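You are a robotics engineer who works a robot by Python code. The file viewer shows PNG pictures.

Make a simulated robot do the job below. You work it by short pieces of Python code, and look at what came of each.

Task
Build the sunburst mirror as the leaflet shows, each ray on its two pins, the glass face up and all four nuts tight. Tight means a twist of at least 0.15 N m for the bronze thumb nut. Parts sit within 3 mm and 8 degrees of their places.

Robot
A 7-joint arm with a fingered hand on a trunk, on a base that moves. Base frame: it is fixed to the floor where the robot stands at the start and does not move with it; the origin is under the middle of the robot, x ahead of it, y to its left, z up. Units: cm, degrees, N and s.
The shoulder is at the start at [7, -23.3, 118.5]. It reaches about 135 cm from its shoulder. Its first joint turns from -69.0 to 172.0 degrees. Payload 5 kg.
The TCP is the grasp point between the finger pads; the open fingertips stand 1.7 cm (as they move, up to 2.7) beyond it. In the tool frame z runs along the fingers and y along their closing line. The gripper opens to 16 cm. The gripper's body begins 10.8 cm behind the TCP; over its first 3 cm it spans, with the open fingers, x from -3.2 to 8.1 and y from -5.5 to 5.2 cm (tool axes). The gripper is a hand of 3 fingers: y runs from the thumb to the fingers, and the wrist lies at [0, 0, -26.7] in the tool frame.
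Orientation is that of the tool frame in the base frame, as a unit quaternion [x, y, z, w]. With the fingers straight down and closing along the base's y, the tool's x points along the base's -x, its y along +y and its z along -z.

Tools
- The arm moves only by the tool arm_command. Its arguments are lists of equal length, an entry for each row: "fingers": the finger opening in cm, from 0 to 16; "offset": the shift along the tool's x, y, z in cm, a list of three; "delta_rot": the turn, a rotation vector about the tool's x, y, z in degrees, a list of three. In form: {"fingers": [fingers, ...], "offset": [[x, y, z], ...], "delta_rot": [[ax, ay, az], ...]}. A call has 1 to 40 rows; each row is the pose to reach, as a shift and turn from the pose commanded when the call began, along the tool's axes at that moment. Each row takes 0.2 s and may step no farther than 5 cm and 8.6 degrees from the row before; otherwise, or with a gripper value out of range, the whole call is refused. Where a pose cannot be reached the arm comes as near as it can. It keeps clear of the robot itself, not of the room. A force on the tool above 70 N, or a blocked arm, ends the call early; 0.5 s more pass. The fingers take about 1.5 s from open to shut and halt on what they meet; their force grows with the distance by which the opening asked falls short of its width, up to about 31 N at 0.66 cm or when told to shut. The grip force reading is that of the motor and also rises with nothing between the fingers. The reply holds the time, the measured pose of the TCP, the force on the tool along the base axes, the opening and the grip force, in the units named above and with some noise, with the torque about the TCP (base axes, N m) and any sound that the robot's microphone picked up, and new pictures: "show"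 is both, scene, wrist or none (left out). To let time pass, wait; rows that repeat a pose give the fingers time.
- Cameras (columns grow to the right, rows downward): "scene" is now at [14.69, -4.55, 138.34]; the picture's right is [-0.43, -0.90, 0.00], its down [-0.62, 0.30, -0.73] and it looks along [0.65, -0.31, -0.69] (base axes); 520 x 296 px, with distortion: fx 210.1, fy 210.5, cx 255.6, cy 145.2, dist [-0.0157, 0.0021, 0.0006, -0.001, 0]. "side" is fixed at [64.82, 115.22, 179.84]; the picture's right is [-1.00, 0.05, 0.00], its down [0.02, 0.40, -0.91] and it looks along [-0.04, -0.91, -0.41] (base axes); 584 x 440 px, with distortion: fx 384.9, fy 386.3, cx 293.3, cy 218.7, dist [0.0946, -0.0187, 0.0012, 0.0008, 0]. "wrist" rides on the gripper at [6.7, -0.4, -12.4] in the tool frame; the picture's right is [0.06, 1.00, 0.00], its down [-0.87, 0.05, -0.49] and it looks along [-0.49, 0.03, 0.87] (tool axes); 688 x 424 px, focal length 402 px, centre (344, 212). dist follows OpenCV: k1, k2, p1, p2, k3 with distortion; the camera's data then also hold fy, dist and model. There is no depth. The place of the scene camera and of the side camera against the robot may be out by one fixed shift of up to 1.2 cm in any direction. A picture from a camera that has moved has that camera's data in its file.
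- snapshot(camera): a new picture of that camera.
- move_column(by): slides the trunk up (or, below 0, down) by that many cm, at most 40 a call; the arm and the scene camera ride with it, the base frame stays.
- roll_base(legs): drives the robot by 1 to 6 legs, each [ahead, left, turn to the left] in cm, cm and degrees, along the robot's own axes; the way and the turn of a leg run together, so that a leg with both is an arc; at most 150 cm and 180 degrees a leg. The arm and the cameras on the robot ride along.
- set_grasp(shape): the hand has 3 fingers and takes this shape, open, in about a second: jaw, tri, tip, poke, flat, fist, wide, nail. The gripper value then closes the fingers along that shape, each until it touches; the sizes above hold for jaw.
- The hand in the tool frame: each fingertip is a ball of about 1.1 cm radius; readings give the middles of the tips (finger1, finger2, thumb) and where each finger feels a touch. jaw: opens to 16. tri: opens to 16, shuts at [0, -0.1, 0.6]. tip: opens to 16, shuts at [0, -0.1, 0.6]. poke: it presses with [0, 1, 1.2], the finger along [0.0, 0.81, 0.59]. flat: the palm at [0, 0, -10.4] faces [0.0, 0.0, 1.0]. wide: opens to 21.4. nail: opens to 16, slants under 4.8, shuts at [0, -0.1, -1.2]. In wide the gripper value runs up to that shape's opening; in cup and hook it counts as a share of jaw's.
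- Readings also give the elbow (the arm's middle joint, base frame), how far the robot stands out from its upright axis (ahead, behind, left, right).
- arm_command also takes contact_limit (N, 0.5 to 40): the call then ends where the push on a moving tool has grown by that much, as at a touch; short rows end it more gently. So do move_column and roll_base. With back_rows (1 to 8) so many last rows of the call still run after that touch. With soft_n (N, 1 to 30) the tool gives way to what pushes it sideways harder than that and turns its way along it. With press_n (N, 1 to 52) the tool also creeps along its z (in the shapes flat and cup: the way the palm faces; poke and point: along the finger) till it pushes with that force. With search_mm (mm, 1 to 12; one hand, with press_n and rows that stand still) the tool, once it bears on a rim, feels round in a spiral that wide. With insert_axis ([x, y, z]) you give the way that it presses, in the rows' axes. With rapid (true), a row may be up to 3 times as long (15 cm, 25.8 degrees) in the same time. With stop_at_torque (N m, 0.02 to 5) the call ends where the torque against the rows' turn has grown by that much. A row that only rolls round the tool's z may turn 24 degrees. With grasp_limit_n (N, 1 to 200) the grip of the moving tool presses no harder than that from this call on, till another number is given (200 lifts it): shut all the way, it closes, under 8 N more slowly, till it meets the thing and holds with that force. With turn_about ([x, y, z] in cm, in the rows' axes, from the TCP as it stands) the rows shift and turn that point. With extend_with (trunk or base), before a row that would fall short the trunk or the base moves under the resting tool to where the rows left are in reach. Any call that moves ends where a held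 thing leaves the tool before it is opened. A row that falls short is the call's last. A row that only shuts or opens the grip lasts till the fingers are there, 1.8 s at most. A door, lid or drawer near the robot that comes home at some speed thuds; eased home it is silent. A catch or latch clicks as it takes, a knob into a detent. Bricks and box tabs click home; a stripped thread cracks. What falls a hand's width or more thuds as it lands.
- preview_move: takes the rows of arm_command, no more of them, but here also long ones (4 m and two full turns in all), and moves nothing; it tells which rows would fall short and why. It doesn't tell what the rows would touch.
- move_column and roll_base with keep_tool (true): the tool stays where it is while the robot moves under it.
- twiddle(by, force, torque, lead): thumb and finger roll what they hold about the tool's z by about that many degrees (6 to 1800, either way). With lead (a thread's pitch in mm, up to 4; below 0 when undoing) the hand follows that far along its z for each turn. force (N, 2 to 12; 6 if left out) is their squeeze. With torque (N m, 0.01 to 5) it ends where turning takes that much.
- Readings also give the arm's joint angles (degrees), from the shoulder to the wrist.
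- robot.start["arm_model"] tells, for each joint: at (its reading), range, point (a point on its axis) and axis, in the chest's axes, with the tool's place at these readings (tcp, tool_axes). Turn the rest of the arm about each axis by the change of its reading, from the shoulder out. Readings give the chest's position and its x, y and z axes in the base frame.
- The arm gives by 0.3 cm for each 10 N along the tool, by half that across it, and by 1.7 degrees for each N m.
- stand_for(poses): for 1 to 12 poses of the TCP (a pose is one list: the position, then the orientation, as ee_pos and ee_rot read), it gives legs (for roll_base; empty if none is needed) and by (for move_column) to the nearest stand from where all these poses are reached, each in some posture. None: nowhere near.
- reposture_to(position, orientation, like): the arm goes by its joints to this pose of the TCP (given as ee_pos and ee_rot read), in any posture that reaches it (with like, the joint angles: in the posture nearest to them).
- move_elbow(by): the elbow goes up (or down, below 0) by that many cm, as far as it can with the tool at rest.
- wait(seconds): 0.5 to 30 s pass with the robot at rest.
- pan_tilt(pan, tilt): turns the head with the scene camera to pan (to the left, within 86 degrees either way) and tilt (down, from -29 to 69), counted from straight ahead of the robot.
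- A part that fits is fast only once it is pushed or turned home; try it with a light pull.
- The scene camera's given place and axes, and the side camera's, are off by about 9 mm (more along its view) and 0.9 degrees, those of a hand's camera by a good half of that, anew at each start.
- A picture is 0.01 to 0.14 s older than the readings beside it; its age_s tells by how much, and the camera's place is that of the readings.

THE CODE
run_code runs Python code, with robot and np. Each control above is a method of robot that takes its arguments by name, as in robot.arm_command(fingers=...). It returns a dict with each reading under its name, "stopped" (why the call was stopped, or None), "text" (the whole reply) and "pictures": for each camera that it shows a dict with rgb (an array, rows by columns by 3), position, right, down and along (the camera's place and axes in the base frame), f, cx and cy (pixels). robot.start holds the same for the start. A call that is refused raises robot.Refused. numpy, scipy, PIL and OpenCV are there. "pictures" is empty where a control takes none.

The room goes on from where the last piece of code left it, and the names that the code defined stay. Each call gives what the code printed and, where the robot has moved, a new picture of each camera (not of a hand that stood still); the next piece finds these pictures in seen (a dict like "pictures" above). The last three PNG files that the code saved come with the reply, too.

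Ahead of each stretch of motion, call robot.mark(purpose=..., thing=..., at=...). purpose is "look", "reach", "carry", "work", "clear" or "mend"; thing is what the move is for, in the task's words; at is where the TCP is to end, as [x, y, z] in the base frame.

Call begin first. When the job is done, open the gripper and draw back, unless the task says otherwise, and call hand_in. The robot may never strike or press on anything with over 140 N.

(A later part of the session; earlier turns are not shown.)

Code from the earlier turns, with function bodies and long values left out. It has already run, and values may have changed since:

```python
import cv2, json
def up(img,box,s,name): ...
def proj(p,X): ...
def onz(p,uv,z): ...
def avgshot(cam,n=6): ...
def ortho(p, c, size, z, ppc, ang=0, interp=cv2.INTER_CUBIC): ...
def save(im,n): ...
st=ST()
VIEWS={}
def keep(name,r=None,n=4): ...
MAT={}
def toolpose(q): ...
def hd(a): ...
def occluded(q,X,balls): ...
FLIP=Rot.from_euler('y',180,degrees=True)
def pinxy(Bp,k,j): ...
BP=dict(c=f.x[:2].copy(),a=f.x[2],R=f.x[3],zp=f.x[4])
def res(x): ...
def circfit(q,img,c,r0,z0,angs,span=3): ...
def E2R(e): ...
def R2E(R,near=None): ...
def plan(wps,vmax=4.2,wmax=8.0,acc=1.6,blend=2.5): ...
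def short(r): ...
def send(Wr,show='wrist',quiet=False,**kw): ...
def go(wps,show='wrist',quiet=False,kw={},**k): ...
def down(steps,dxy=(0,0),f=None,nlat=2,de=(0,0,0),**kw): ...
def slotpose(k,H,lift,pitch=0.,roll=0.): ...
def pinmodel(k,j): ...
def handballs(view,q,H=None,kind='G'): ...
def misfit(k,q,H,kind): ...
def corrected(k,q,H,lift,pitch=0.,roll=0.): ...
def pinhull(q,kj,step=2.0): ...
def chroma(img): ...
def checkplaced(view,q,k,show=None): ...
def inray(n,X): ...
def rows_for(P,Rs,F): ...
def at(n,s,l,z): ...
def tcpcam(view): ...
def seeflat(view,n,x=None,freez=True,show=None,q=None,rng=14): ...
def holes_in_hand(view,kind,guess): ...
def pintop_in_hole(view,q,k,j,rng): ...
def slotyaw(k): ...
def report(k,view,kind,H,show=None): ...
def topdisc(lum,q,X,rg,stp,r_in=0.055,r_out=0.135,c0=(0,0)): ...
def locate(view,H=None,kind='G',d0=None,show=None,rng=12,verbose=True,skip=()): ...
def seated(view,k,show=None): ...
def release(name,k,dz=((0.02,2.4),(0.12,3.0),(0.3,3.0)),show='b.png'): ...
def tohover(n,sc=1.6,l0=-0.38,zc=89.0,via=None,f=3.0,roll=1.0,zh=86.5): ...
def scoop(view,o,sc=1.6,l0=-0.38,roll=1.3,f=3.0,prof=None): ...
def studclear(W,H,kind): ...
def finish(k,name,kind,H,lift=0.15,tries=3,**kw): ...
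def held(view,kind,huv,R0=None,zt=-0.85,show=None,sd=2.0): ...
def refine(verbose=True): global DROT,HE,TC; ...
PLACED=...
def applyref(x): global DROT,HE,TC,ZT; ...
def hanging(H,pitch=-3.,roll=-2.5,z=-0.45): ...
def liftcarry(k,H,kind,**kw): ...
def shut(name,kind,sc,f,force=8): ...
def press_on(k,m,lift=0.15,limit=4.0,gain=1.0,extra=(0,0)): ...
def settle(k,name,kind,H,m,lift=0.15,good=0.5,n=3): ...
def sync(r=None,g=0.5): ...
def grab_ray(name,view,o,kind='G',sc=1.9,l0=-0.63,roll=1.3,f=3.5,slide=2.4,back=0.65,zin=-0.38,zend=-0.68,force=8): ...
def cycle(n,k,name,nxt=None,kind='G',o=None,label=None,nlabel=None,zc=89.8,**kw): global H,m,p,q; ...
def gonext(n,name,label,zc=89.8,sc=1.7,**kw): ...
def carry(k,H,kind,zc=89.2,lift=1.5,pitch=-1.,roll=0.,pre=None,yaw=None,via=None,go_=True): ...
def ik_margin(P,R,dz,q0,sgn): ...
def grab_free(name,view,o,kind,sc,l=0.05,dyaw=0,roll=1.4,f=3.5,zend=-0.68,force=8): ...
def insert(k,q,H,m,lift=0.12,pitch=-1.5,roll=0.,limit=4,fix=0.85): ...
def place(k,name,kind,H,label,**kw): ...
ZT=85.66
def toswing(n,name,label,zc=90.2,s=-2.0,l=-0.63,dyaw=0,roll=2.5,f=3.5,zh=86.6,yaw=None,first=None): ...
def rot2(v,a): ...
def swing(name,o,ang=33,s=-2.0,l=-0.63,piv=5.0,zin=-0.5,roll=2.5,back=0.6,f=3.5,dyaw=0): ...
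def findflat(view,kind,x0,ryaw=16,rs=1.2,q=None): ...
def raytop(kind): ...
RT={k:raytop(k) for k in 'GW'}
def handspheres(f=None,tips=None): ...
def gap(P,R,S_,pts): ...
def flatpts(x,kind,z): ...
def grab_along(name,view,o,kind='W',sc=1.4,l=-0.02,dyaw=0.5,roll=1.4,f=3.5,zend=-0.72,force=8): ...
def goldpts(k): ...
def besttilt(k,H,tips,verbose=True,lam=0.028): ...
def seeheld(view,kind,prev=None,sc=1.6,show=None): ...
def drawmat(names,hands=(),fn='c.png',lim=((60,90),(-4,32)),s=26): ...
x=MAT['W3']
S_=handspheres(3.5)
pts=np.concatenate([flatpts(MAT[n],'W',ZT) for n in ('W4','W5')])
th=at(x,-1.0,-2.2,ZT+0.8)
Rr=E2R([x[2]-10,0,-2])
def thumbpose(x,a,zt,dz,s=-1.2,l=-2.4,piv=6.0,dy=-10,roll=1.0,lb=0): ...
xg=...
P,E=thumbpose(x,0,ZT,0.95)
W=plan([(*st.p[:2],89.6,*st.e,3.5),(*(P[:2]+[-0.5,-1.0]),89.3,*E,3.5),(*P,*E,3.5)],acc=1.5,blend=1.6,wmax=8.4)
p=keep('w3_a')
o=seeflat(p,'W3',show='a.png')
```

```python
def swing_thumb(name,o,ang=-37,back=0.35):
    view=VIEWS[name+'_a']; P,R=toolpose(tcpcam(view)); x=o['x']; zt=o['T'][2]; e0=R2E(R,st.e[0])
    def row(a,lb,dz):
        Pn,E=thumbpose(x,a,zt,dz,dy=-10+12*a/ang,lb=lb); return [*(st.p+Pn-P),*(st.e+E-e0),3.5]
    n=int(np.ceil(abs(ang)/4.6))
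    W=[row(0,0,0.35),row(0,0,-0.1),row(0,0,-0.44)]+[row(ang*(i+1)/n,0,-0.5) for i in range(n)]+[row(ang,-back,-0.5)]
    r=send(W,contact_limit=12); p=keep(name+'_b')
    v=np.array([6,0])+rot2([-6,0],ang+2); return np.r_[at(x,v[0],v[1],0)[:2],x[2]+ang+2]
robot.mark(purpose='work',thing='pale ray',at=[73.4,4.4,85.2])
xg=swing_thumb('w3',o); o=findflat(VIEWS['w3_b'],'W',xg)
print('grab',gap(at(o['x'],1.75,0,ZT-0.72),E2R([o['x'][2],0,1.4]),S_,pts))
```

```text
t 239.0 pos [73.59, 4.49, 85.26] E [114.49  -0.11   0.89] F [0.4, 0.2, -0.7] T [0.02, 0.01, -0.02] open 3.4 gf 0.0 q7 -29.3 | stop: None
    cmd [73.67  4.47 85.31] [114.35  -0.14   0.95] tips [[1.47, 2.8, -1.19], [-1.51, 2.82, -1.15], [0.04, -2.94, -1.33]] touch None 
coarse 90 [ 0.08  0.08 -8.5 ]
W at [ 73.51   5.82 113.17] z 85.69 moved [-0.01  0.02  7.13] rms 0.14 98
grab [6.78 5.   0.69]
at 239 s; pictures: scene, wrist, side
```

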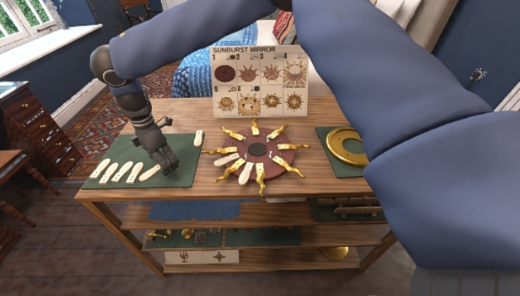

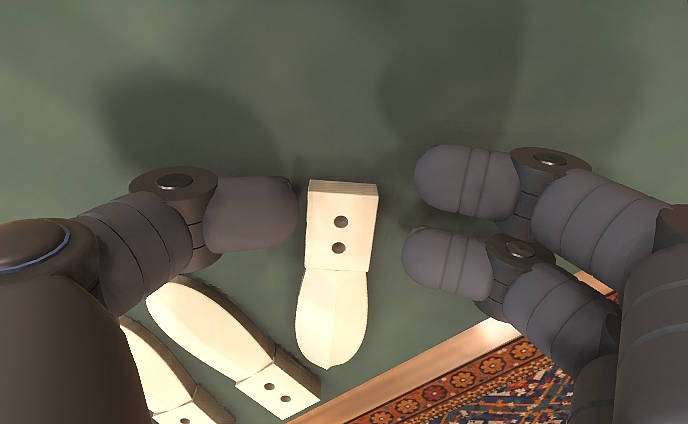

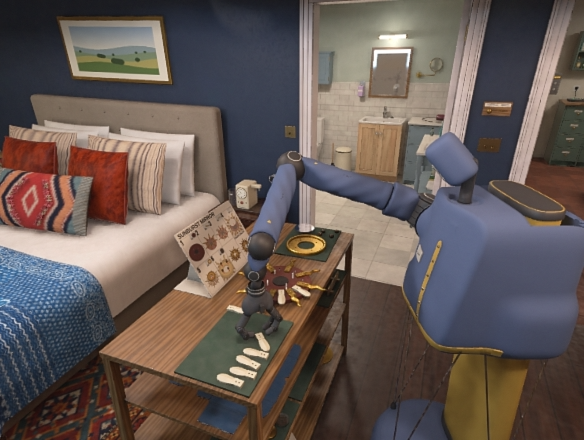

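```python
def pale_carry(k,H,name,**kw):
    robot.mark(purpose='carry',thing='pale ray',at=[*map(float,BP['c']+11.1*hd(slotyaw(k))),86.7])
    Hh=hanging(H,pitch=-5.5,roll=-3.7,z=-0.38); Hh['T'][1]=-0.17
    r=liftcarry(k,Hh,'W',zc=89.4,lift=1.5,pitch=-4,roll=-3.5,**kw)
    if r['stopped']: return None
    p=keep(name+'_hover'); return report(k,p,'W',Hh,'a.png')
robot.mark(purpose='reach',thing='pale ray',at=[*map(float,at(o['x'],1.72,0,85.0))])
H=grab_along('w3',VIEWS['w3_b'],o,sc=1.72); k=9
if H is not None:
    H,q,m,ee=pale_carry(k,H,'w3')
```

```text
t 240.4 pos [72.87, 7.43, 85.04] E [113.42   0.12   1.43] F [-0.6, -0.3, 0.4] T [0.02, 0.03, 0.0] open 3.4 gf 0.1 q7 -26.6 | stop: None
    cmd [72.94  7.39 85.02] [113.52  -0.03   1.46] tips [[1.47, 2.8, -1.19], [-1.51, 2.82, -1.15], [0.04, -2.94, -1.33]] touch None 
t 242.7 pos [72.8, 7.43, 84.7] E [113.41   0.05   1.33] F [-0.3, -0.8, 2.6] T [0.0, 0.0, 0.02] open 1.94 gf 8.2 q7 -26.7 | stop: None
    cmd [72.94  7.39 84.7 ] [113.52  -0.03   1.46] tips [[1.48, 1.88, -1.24], [-1.5, 1.9, -1.24], [-0.07, -2.29, -1.44]] touch [[1.54, 1.09, -0.96], [-1.6, 1.2, -0.68], [-0.18, -1.46, -0.69]] 
held T [ 1.72 -0.14 -0.93] yaw,pitch,roll [-2.1 -0.5 -1.6] rms 0.26 88
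grasp ok
carry z 89.4 stud gap 1.07 rows 17 every row is in reach
t 247.3 pos [54.87, -28.54, 88.01] E [183.56   1.48   0.39] F [-0.1, 0.3, 0.0] T [-0.02, 0.01, 0.0] open 1.75 gf 5.9 q7 -104.7 | stop: None
    cmd [ 54.93 -28.54  87.85] [183.49   1.49   0.26] tips [[1.5, 1.75, -1.18], [-1.5, 1.9, -1.24], [-0.01, -2.2, -1.28]] touch [[1.96, 1.14, -0.27], [-2.08, 1.2, -0.17], [-0.54, -1.39, -0.3]] 
held T [ 1.78 -0.11 -0.46] yaw,pitch,roll [-1.4 -5.6 -7.6] rms 0.19 88
locate d [-0.08 -0.06 -0.14  0.08 -0.1  -0.01] t11.0:-0.0,0.0 t11.1:0.1,0.2 T8.0:-0.1,-0.1 T8.1:0.2,-0.1 T10.0:-0.0,-0.2 T7.0:-0.0,0.1 T7.1:-0.0,0.0
MISFIT rad/tang/lift [[-0.09, 0.1, 1.7], [-0.09, 0.11, 1.78]] ypr [ 0.7 -4.1 -7.2]
at 247 s; pictures: scene, wrist, side, a.png
```

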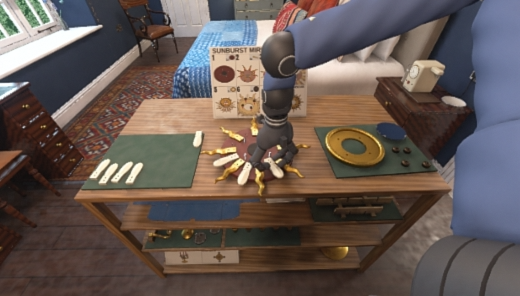

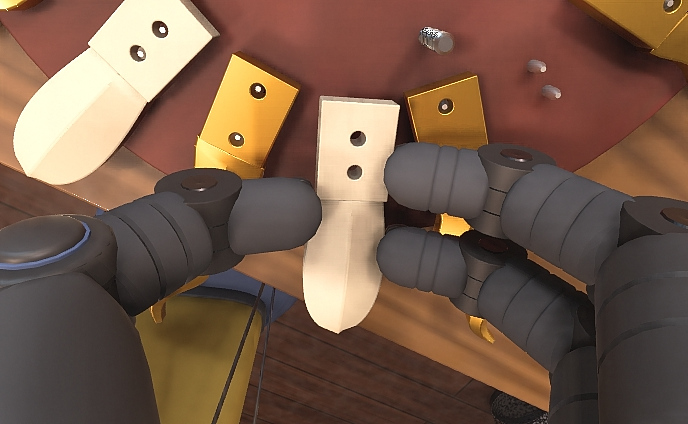

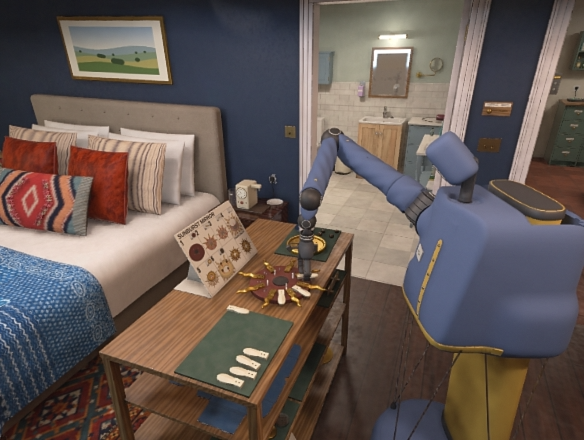

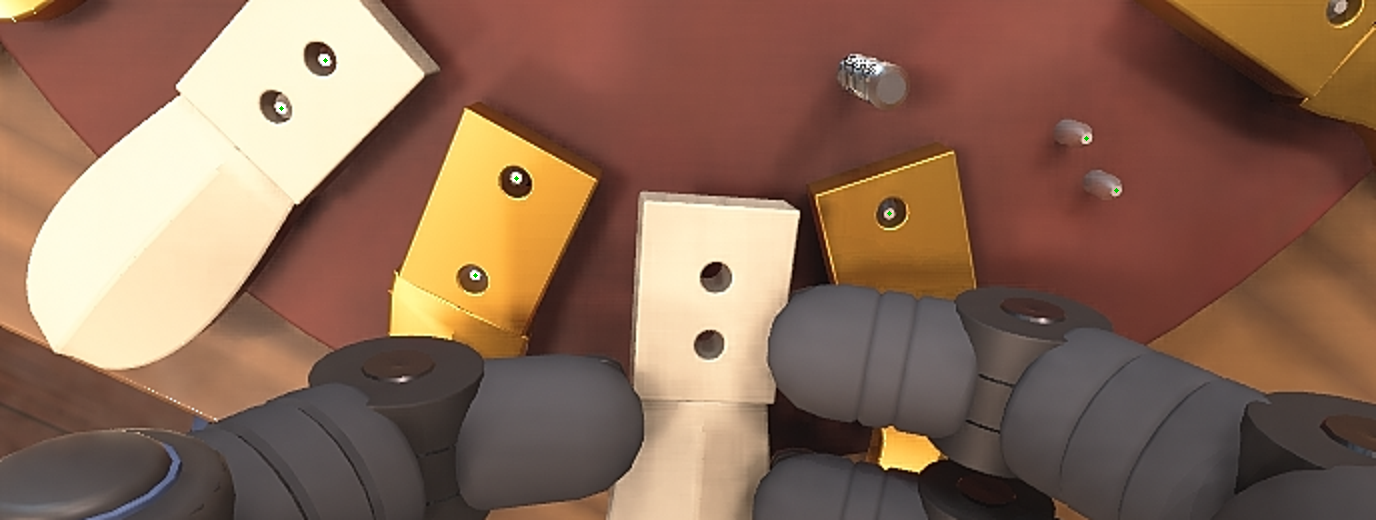

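```python
pt,rl,need=besttilt(k,H,st.last['fingertips'])
r=insert(k,q,H,m,lift=0.35,pitch=-4,roll=rl,limit=4.5)
p=keep('w3_down'); H,q,m,ee=report(k,p,'W',H,'a.png')
```

```text
tilt pitch,roll,lift [-4.   -7.5   0.47]
t 249.6 pos [55.09, -28.42, 86.63] E [182.98   1.61  -0.07] F [-2.4, -0.3, 2.6] T [-0.06, -0.08, -0.02] open 1.77 gf 7.8 q7 -104.4 | stop: None
    cmd [ 54.83 -28.42  86.45] [182.78   1.55  -0.04] tips [[1.5, 1.75, -1.18], [-1.5, 1.9, -1.24], [-0.01, -2.2, -1.28]] touch [[1.85, 1.69, -0.34], [-2.02, 1.18, -0.32], [-0.46, -1.32, -0.46]] 
held T [ 1.64 -0.15 -0.45] yaw,pitch,roll [-1.4 -5.1 -5.8] rms 0.22 87
locate d [-0.12 -0.04 -0.12 -0.1  -0.06 -0.02] t11.0:-0.0,0.1 t11.1:0.2,0.2 T8.0:0.0,-0.2 T8.1:0.1,-0.2 T10.0:-0.1,-0.4 T7.0:-0.1,0.1 T7.1:-0.0,0.2
MISFIT rad/tang/lift [[-0.01, -0.05, 0.3], [-0.01, -0.05, 0.37]] ypr [ 0.1 -3.5 -5.8]
at 250 s; pictures: scene, wrist, side, a.png
```

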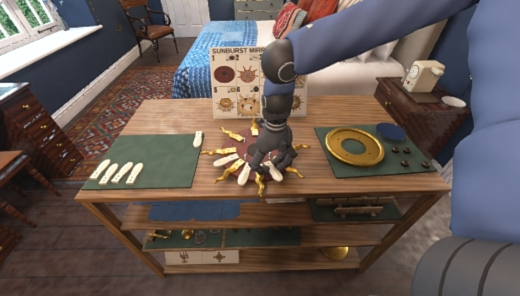

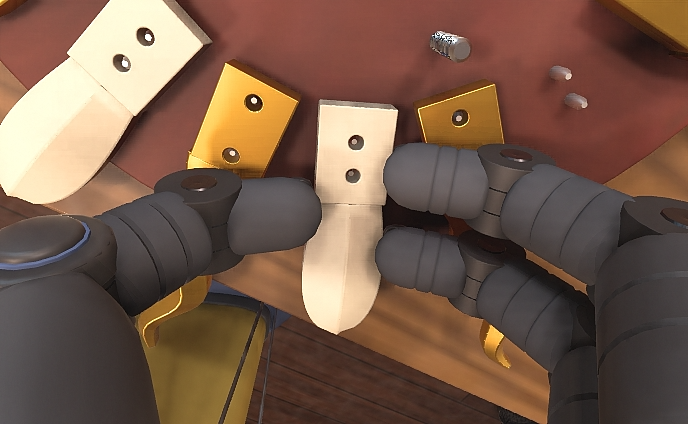

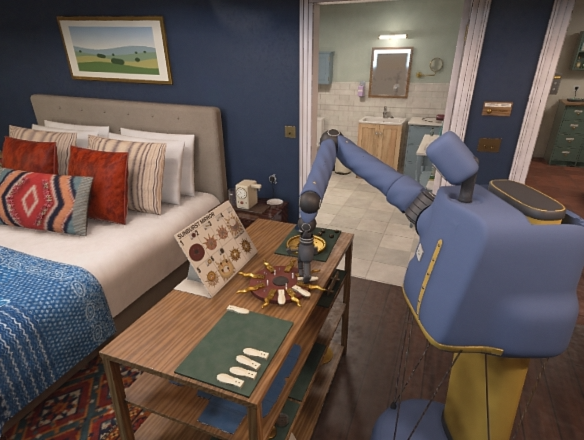

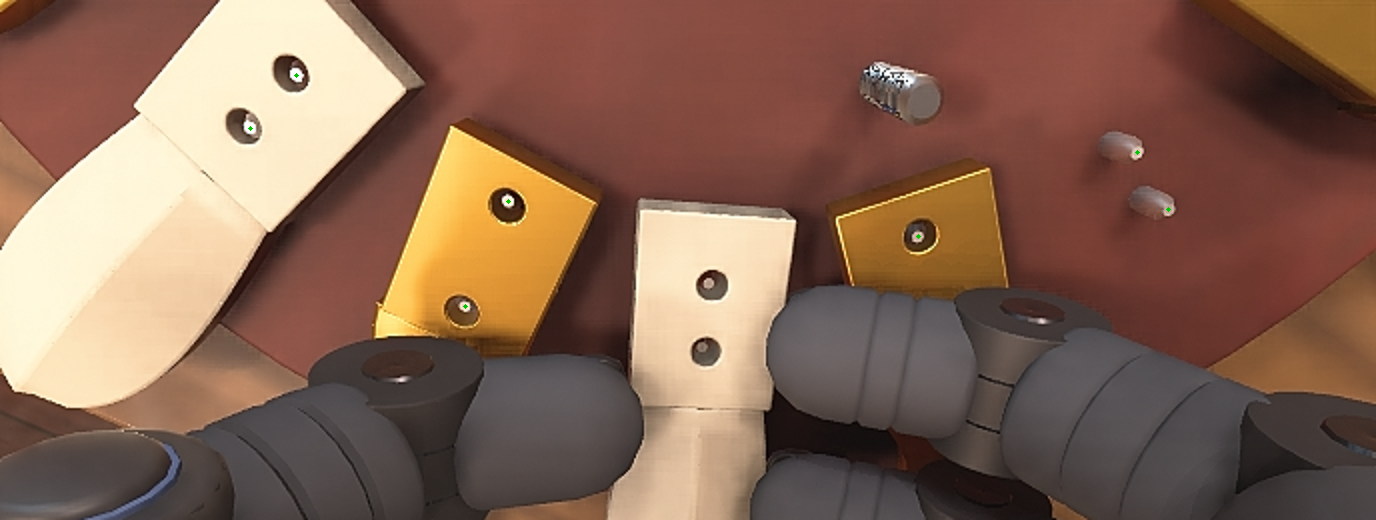

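```python
robot.mark(purpose='clear',thing='pale ray',at=[*map(float,st.p[:2]),87.1])
o=release('w3_rel',9,dz=((0.12,2.3),(0.32,2.8),(0.6,3.0)))
x=MAT['W0']; S_=handspheres(3.5)
gp=np.concatenate([PLACED[kk]['R'].apply(RT['GW'[kk%2]])+np.r_[PLACED[kk]['T'][:2],BP['z0']+1.02] for kk in PLACED])
print(gap(at(x,1.75,0,ZT-0.72),E2R([x[2],0,1.4]),S_,gp))
drawmat(['W0'],[(at(x,1.75,0,ZT-0.72),[x[2],0,1.4],S_)],lim=((70,95),(-25,0)))
save(ortho(VIEWS['w3_a'],x[:2],(20,20),ZT,30),'a.png')
print([k for k in VIEWS][-60:])
```

```text
t 250.7 pos [55.15, -28.52, 87.03] E [183.09   1.61  -0.07] F [-0.1, -0.3, -0.4] T [-0.03, -0.05, 0.02] open 2.76 gf 0.0 q7 -104.5 | stop: None
    cmd [ 54.83 -28.42  87.05] [182.78   1.55  -0.04] tips [[1.57, 2.51, -1.24], [-1.54, 2.49, -1.16], [0.06, -2.65, -1.33]] touch None 
locate d [-0.06 -0.05 -0.21 -0.06  0.01  0.05] t11.0:0.0,0.2 t11.1:0.1,0.2 T8.0:-0.0,-0.1 T8.1:0.3,-0.2 T10.0:-0.2,-0.3 T7.0:0.0,0.0 T7.1:-0.2,0.1
slot 9 radial 0.02 tang -0.02 lift 0.10 ypr [-1.1 -0.4 -0.2] rms 0.2 98
[ 2.55  3.4  10.34]
['g2_c', 'g2_d', 'g2_hover', 'g2_down', 'g2_down2', 'g2_rel', 'g3_a', 'g3_shut', 'g3_hover', 'g3_down', 'g3_down2', 'g3_down50', 'g3_rel', 'g4_a', 'g4_shut', 'g4_hover', 'g4_down', 'g4_down57', 'g4_rel', 'g5_a', 'g5_shut', 'g5_hover', 'g5_down', 'g5_rel', 'g6_a', 'g6_shut', 'g6_hover', 'g6_down', 'g6_down70', 'g6_rel', 'g6_press', 'g6_rel2', 'g7_a', 'g7_shut', 'g7_hover', 'g7_down', 'g7_down81', 'g7_down82', 'g7_rel', 'w1_a', 'w1_b', 'w1_shut', 'w1_up', 'w1_hover', 'w1_down', 'w1_rel', 'w2_a', 'w2_b', 'w2_shut', 'w2_up', 'w2_hover', 'w2_down', 'w2_down2', 'w2_rel', 'w3_a', 'w3_b', 'w3_shut', 'w3_hover', 'w3_down', 'w3_rel']
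at 251 s; pictures: scene, wrist, side, b.png, c.png, a.png
```

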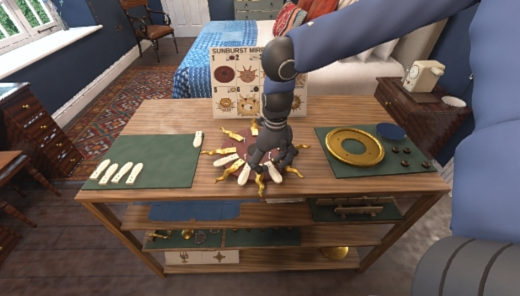

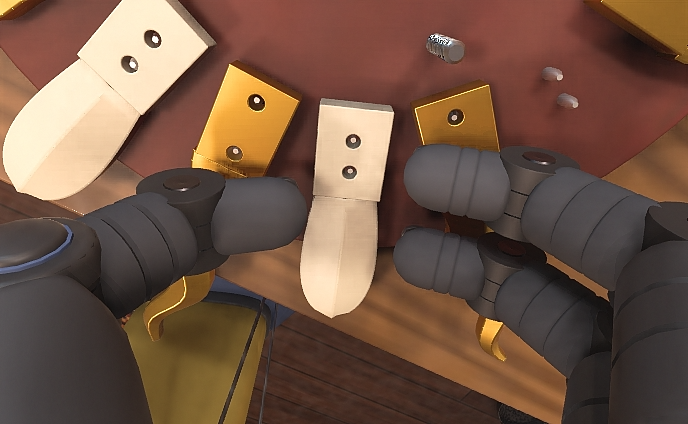

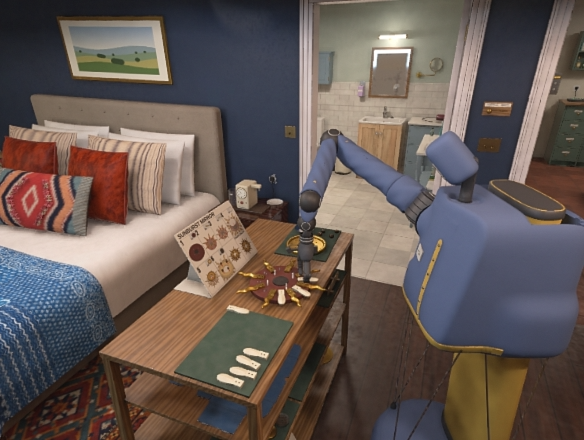

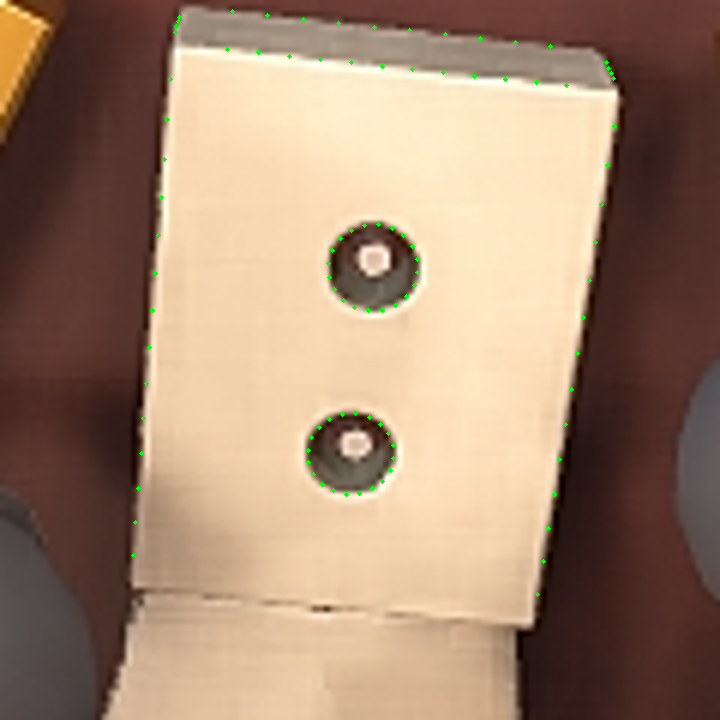

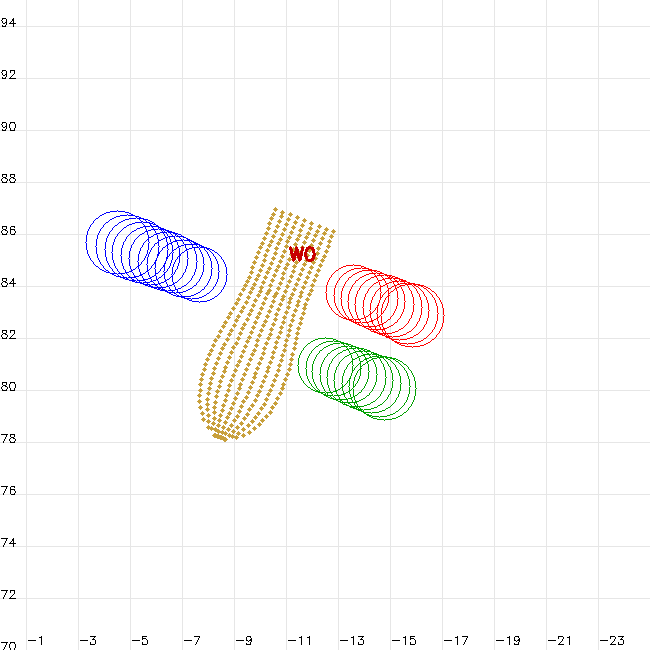

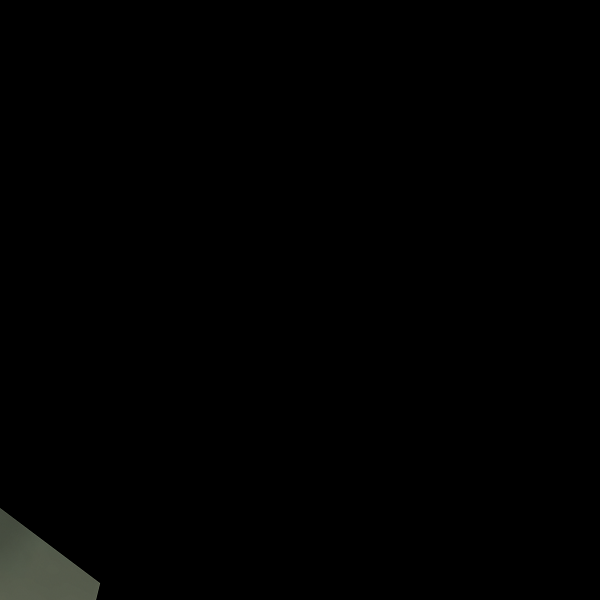

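```python
print([k for k in VIEWS][:40])
best=[]
for n,v in VIEWS.items():
    if 'ee_pos' not in v: continue
    try:
        qq=tcpcam(v); X=at('W0',2,0,ZT); d=(X-qq['position'])@qq['along']; uv=proj(qq,X)[0]
        if d>3 and 40<uv[0]<650 and 30<uv[1]<400: best.append((round(d,1),n,uv.round().tolist()))
    except Exception as ex: pass
print(sorted(best))
sc=avgshot('scene',4); up(sc['rgb'],(150,30,330,200),5,'c.png')
```

```text
['start', 'leaflet', 'base0', 'g0_a', 'g0_b', 'g0_c', 'g0_d', 'g0_e', 'g0_f', 'g0_g', 'g0_h', 'g0_i', 'g0_j', 'g0_k', 'g0_l', 'g0_m', 'g0_n', 'g0_o', 'g0_p', 'g1_a', 'g1_b', 'g1_c', 'g1_d', 'g1_e', 'g1_f', 'g1_g', 'g1_h', 'g2_a', 'g2_b', 'g2_c', 'g2_d', 'g2_hover', 'g2_down', 'g2_down2', 'g2_rel', 'g3_a', 'g3_shut', 'g3_hover', 'g3_down', 'g3_down2']
[(np.float64(16.0), 'g3_shut', [58.0, 356.0]), (np.float64(16.3), 'g2_b', [158.0, 354.0]), (np.float64(16.3), 'g2_c', [158.0, 354.0]), (np.float64(16.6), 'g1_c', [272.0, 356.0]), (np.float64(16.6), 'g1_d', [272.0, 356.0]), (np.float64(16.7), 'g1_b', [244.0, 347.0]), (np.float64(17.7), 'g1_a', [238.0, 322.0]), (np.float64(17.7), 'g3_a', [41.0, 312.0]), (np.float64(17.9), 'g2_a', [133.0, 313.0]), (np.float64(18.2), 'g2_d', [175.0, 313.0]), (np.float64(18.7), 'g1_e', [282.0, 311.0]), (np.float64(20.6), 'g2_hover', [145.0, 399.0]), (np.float64(20.6), 'w2_up', [46.0, 391.0]), (np.float64(20.8), 'g1_h', [533.0, 395.0]), (np.float64(21.9), 'g1_f', [515.0, 373.0]), (np.float64(28.6), 'g0_a', [313.0, 390.0]), (np.float64(33.9), 'base0', [630.0, 322.0]), (np.float64(48.6), 'start', [108.0, 227.0])]
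at 251 s; pictures: c.png
```

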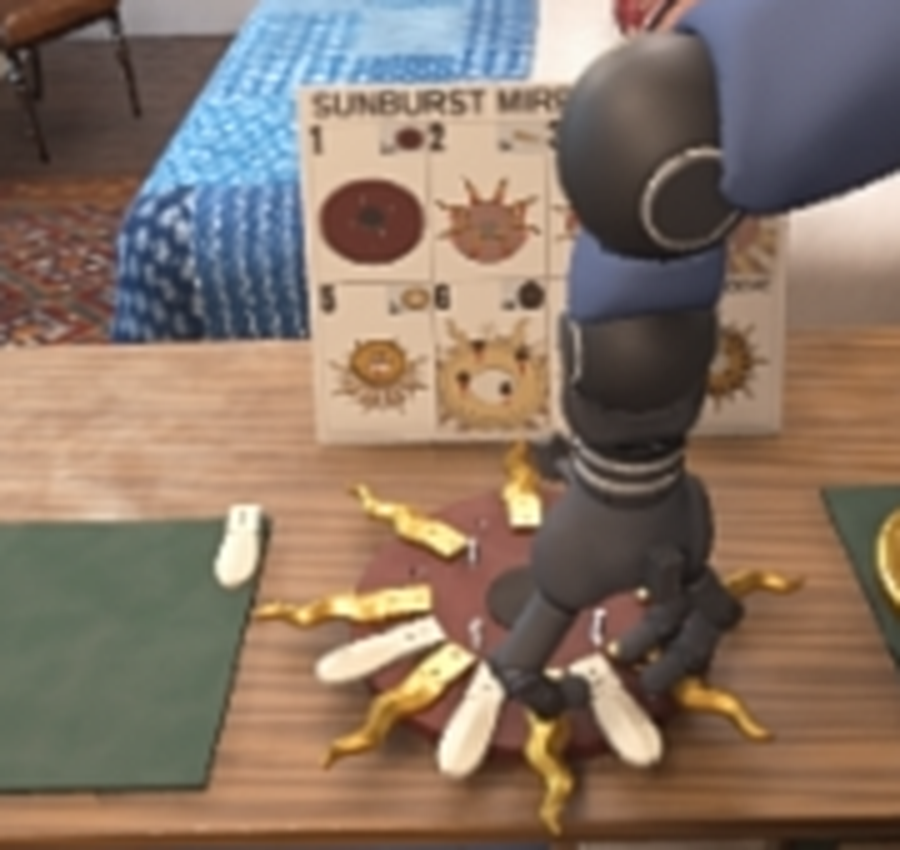

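```python
x=MAT['W0']
ims=[]
for n in ('g3_a','g2_d','w2_up'):
    qq=tcpcam(VIEWS[n]); im=ortho(qq,at(x,2,0,0)[:2],(12,14),84.72,30,ang=x[2]).copy()
    for l in range(-5,6): cv2.line(im,(180-l*30,0),(180-l*30,8),(255,0,0))
    for s in range(-4,9): cv2.line(im,(0,210-(s-2)*30),(8,210-(s-2)*30),(255,0,0))
    ims.append(im)
save(np.hstack(ims),'a.png')
print(onz(sc,[[150+318/5,30+443/5],[150+780/5,30+433/5]],84.3))
```

```text
[[ 90.304 -20.699  84.3  ]
 [ 73.822 -58.182  84.3  ]]
at 251 s; pictures: a.png
```

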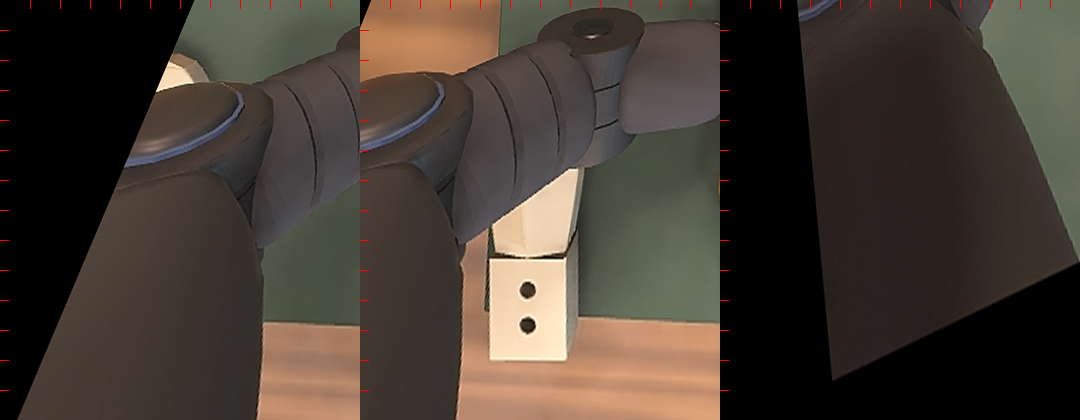

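```python
x=MAT['W0']; robot.mark(purpose='reach',thing='pale ray',at=[*map(float,at(x,1.8,-0.1,85.0))])
sync()
W=plan([(*st.p[:2],90.1,*st.e,3.4),(*(at(x,2.6,0.3,0)[:2]),89.9,x[2],0,2.2,3.5),(*at(x,1.8,-0.1,86.9),x[2],0,2.2,3.5)],acc=1.5,blend=1.6,wmax=8.4)
print(studclear(W,dict(T=np.array([0,0,-3.]),R=FLIP),'W'))
pv=robot.preview_move(**rows_for([w[:3] for w in W],[E2R(w[3:6]) for w in W],W[:,6]))['text']; print(pv[:60])
if 'every row' in pv:
    r=send(W); p=keep('w0_a'); o=findflat(p,'W',x,ryaw=6,rs=0.6)
```

```text
1.496904147975414
every row is in reach
fingertips at the last pose, as now be
t 254.0 pos [83.1, -10.27, 86.8] E [158.91   0.06   2.2 ] F [-0.2, 0.0, -0.5] T [0.01, 0.03, -0.01] open 3.45 gf 0.1 q7 -90.2 | stop: None
    cmd [ 83.34 -10.37  86.9 ] [158.69   0.     2.2 ] tips [[1.45, 2.81, -1.18], [-1.48, 2.83, -1.2], [0.04, -2.91, -1.3]] touch None 
coarse 90 [ 0.2   0.12 -6.  ]
W at [ 85.18 -11.02 158.89] z 85.66 moved [-0.   -0.02  6.2 ] rms 0.19 98
at 254 s; pictures: scene, wrist, side
```

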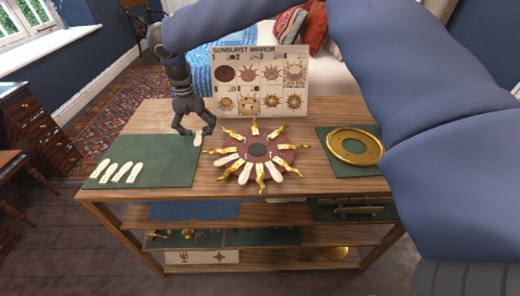

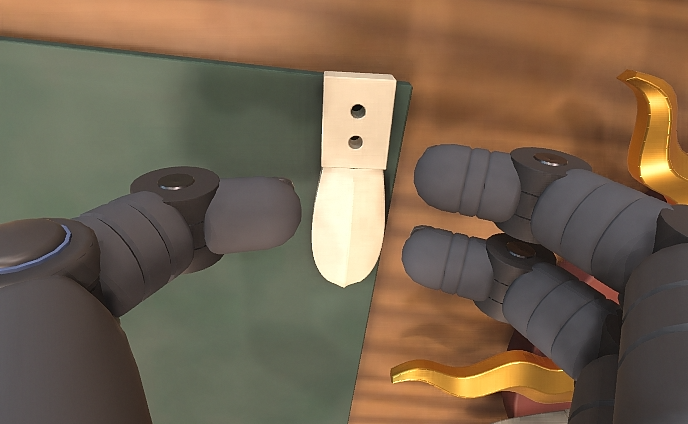

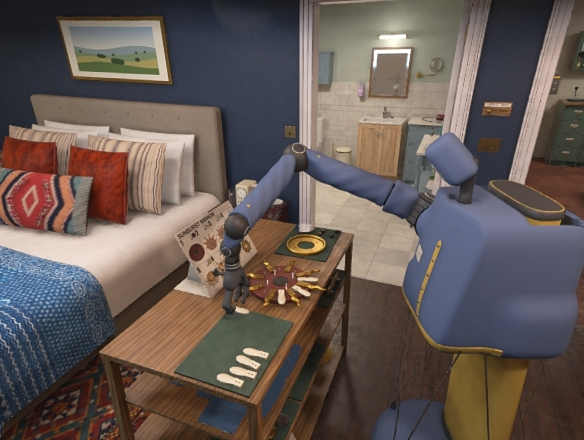

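```python
P,R=toolpose(tcpcam(VIEWS['w0_a'])); x=o['x']; zt=o['T'][2]; de=np.array([x[2]+0.5,0,2.2])-R2E(R,st.e[0]); z0=P[2]-zt
zs=[z0-0.45,z0-0.95,z0-1.4,-0.55,-0.7]
W=[[*(st.p+at(x,1.82,-0.12,zt+dz)-P),*(st.e+de*min(1,(i+1)/1.5)),3.5] for i,dz in enumerate(zs)]
r=send(W,contact_limit=8,show=None)
if not r['stopped'] and not r.get('touch'):
    r=send([[*st.p,*st.e,0]],grasp_limit_n=8); p=keep('w0_shut',n=2); H=seeheld(p,'W',sc=1.8)
```

```text
t 255.3 pos [83.64, -10.38, 84.97] E [159.26  -0.17   2.24] F [0.0, -0.5, -1.2] T [-0.03, 0.0, 0.0] open 3.45 gf 0.0 q7 -91.2 | stop: None
    cmd [ 83.77 -10.36  85.06] [159.17  -0.06   2.2 ] tips [[1.45, 2.81, -1.18], [-1.48, 2.83, -1.2], [0.04, -2.91, -1.3]] touch None 
t 256.9 pos [83.59, -10.28, 85.11] E [159.26  -0.17   2.24] F [0.8, -0.3, 1.5] T [0.0, -0.01, -0.03] open 1.83 gf 7.7 q7 -91.1 | stop: None
    cmd [ 83.77 -10.36  85.06] [159.17  -0.06   2.2 ] tips [[1.51, 1.91, -1.22], [-1.44, 1.83, -1.21], [0.01, -2.3, -1.34]] touch [[1.62, 1.18, -0.55], [-2.16, 1.17, -0.2], [-0.51, -1.51, -0.17]] 
held T [ 1.71 -0.09 -0.56] yaw,pitch,roll [-4.  -0.8 -2.7] rms 0.25 89
at 257 s; pictures: scene, wrist, side
```

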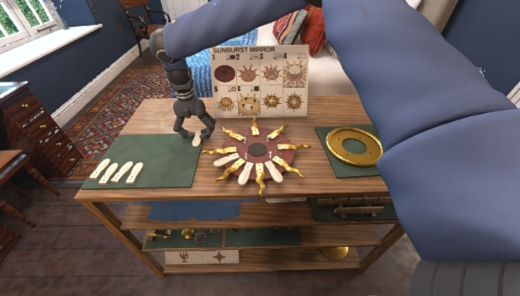

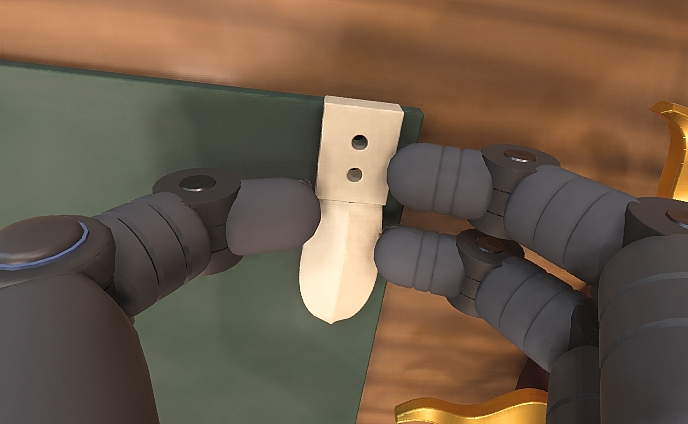

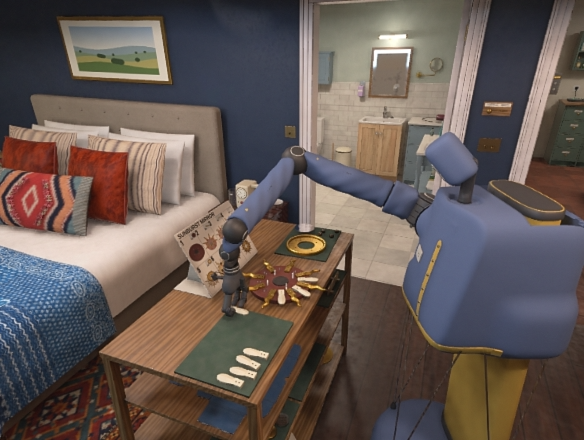

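```python
k=11
robot.mark(purpose='carry',thing='pale ray',at=[*map(float,BP['c']+11.0*hd(slotyaw(k))),86.7])
sync(); r=down([-0.15,-0.35,-0.6,-0.7,-0.6]); p=keep('w0_up'); H=seeheld(p,'W',hanging(H,pitch=-3,roll=-3,z=-0.4),show='a.png')
pt,rl,need=besttilt(k,H,r['fingertips'])
```

```text
t 258.3 pos [83.78, -10.3, 87.35] E [159.38  -0.1    2.  ] F [0.7, -0.1, 0.5] T [-0.01, 0.04, -0.01] open 1.78 gf 7.9 q7 -91.1 | stop: None
    cmd [ 83.59 -10.28  87.51] [159.22  -0.12   2.22] tips [[1.51, 1.91, -1.22], [-1.49, 1.79, -1.02], [0.01, -2.3, -1.34]] touch [[1.86, 1.19, -0.42], [-2.12, 1.07, -0.16], [-0.56, -1.42, -0.2]] 
held T [ 1.71 -0.08 -0.49] yaw,pitch,roll [-3.9 -1.5 -2.9] rms 0.19 90
tilt pitch,roll,lift [-3.   -3.    0.36]
at 258 s; pictures: scene, wrist, side, a.png
```

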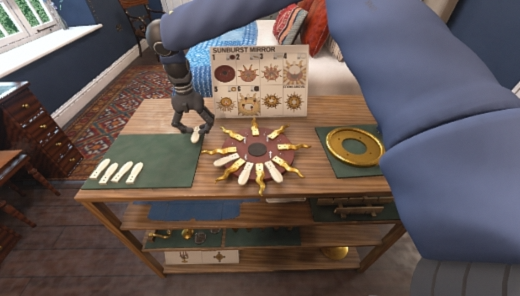

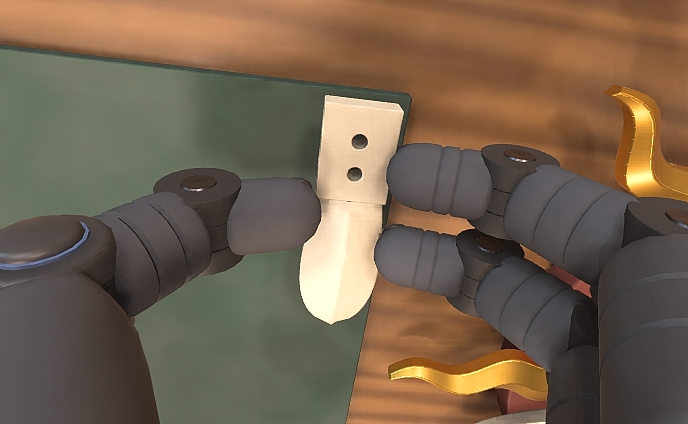

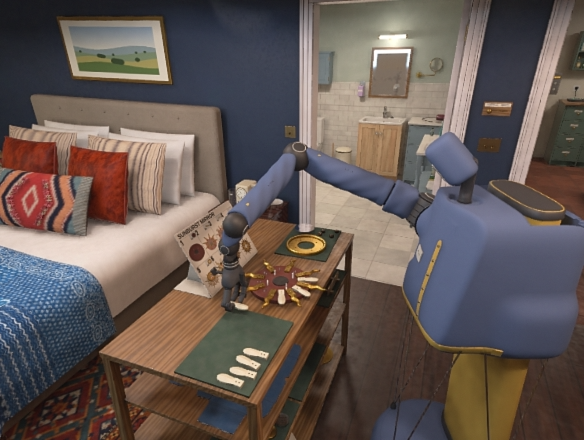

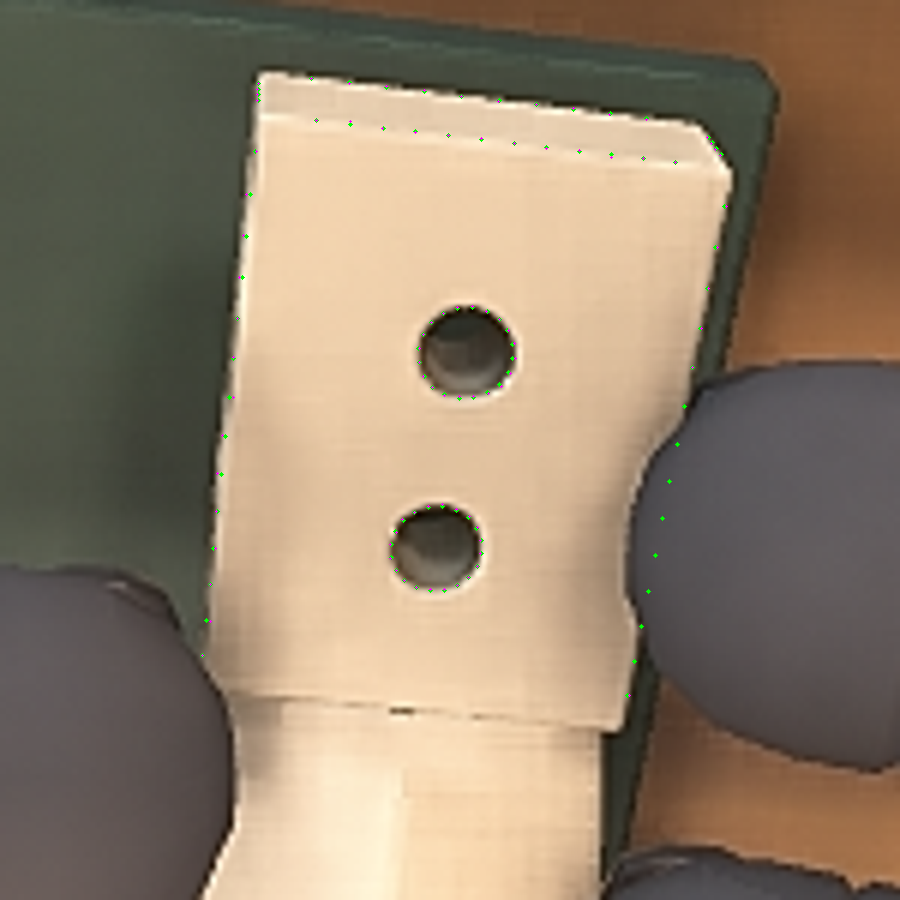

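```python
r=carry(k,H,'W',zc=89.9,lift=1.45,pitch=-3,roll=-3)
if not r['stopped']:
    p=keep('w0_hover'); H,q,m,ee=report(k,p,'W',H,'a.png')
```

```text
carry z 90.4 stud gap 1.24 rows 14 every row is in reach
t 262.2 pos [58.2, -35.95, 87.98] E [230.05  -1.9   -0.  ] F [0.6, 0.4, 0.6] T [0.04, -0.01, -0.01] open 1.77 gf 8.4 q7 -163.5 | stop: None
    cmd [ 58.44 -36.05  87.78] [230.25  -1.49  -0.21] tips [[1.51, 1.91, -1.22], [-1.49, 1.79, -1.02], [-0.01, -2.22, -1.28]] touch [[1.89, 1.16, -0.38], [-2.1, 1.16, -0.18], [-0.59, -1.36, -0.19]] 
held T [ 1.71 -0.07 -0.48] yaw,pitch,roll [-3.7 -1.5 -2.4] rms 0.26 89
  tracked T [ 1.71 -0.07 -0.48] [-3.7 -1.5 -2.4] rms 0.26 89
locate d [-0.   -0.04  0.01 -0.   -0.03 -0.02] t13.0:0.0,0.1 t13.1:0.1,-0.0 T10.0:-0.1,-0.0 T10.1:0.2,-0.0 T12.0:-0.1,-0.1 T9.0:-0.0,0.0 T9.1:-0.0,0.0
MISFIT rad/tang/lift [[0.11, -0.19, 1.57], [0.11, -0.2, 1.64]] ypr [-0.  -3.4 -2.3]
at 262 s; pictures: scene, wrist, side, a.png
```

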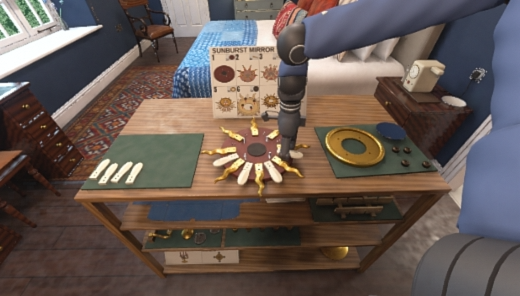

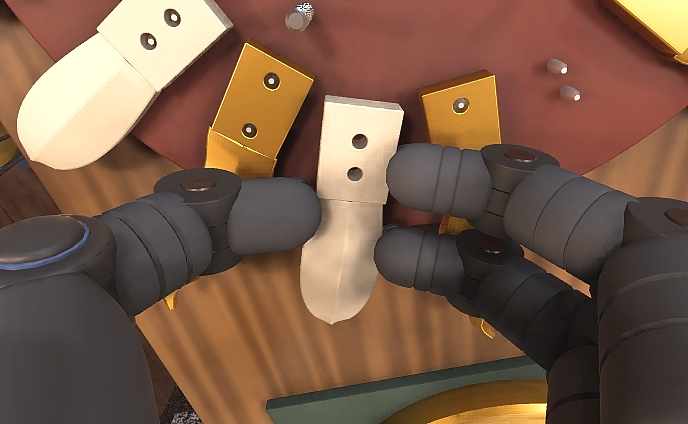

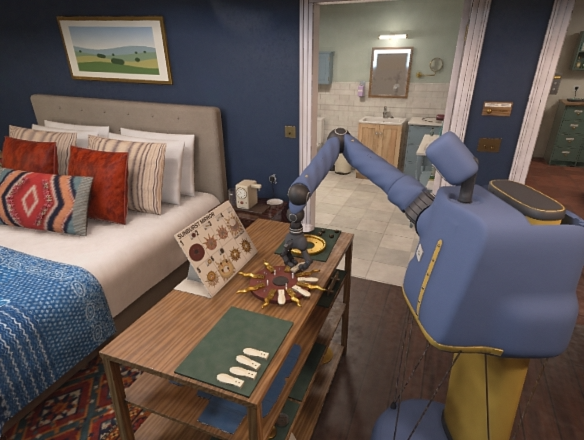

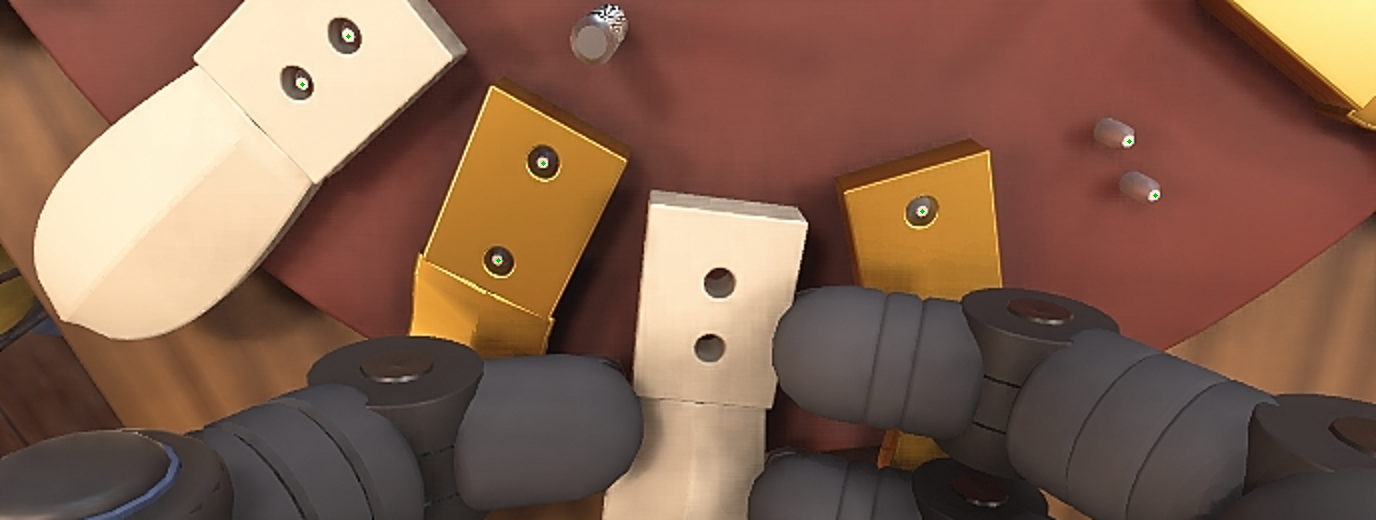

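```python
r=insert(k,q,H,m,lift=0.38,pitch=-3.4,roll=-2.5,limit=4.5)
p=keep('w0_down'); H,q,m,ee=report(k,p,'W',H,'a.png')
```

```text
t 264.5 pos [58.56, -36.09, 86.85] E [230.21  -1.85  -0.11] F [-1.6, 1.8, 0.6] T [0.01, -0.03, 0.0] open 1.73 gf 8.0 q7 -164.0 | stop: None
    cmd [ 58.67 -36.1   86.55] [230.28  -1.51  -0.4 ] tips [[1.47, 1.84, -1.25], [-1.49, 1.79, -1.02], [-0.04, -2.27, -1.29]] touch [[1.77, 1.13, -0.4], [-2.15, 1.06, -0.19], [-0.55, -1.52, -0.19]] 
held T [ 1.7  -0.14 -0.43] yaw,pitch,roll [-2.9 -2.5 -3.5] rms 0.27 88
  tracked T [ 1.7  -0.14 -0.43] [-2.9 -2.5 -3.5] rms 0.3 88
locate d [-0.05 -0.09 -0.1  -0.05 -0.    0.05] t13.0:0.1,0.0 t13.1:0.1,0.1 T10.0:-0.0,-0.1 T10.1:0.1,0.1 T12.0:-0.2,-0.1 T9.0:-0.2,0.0 T9.1:0.1,-0.0
MISFIT rad/tang/lift [[0.02, 0.01, 0.47], [0.02, 0.03, 0.55]] ypr [ 0.9 -4.3 -3.4]
at 264 s; pictures: scene, wrist, side, a.png
```

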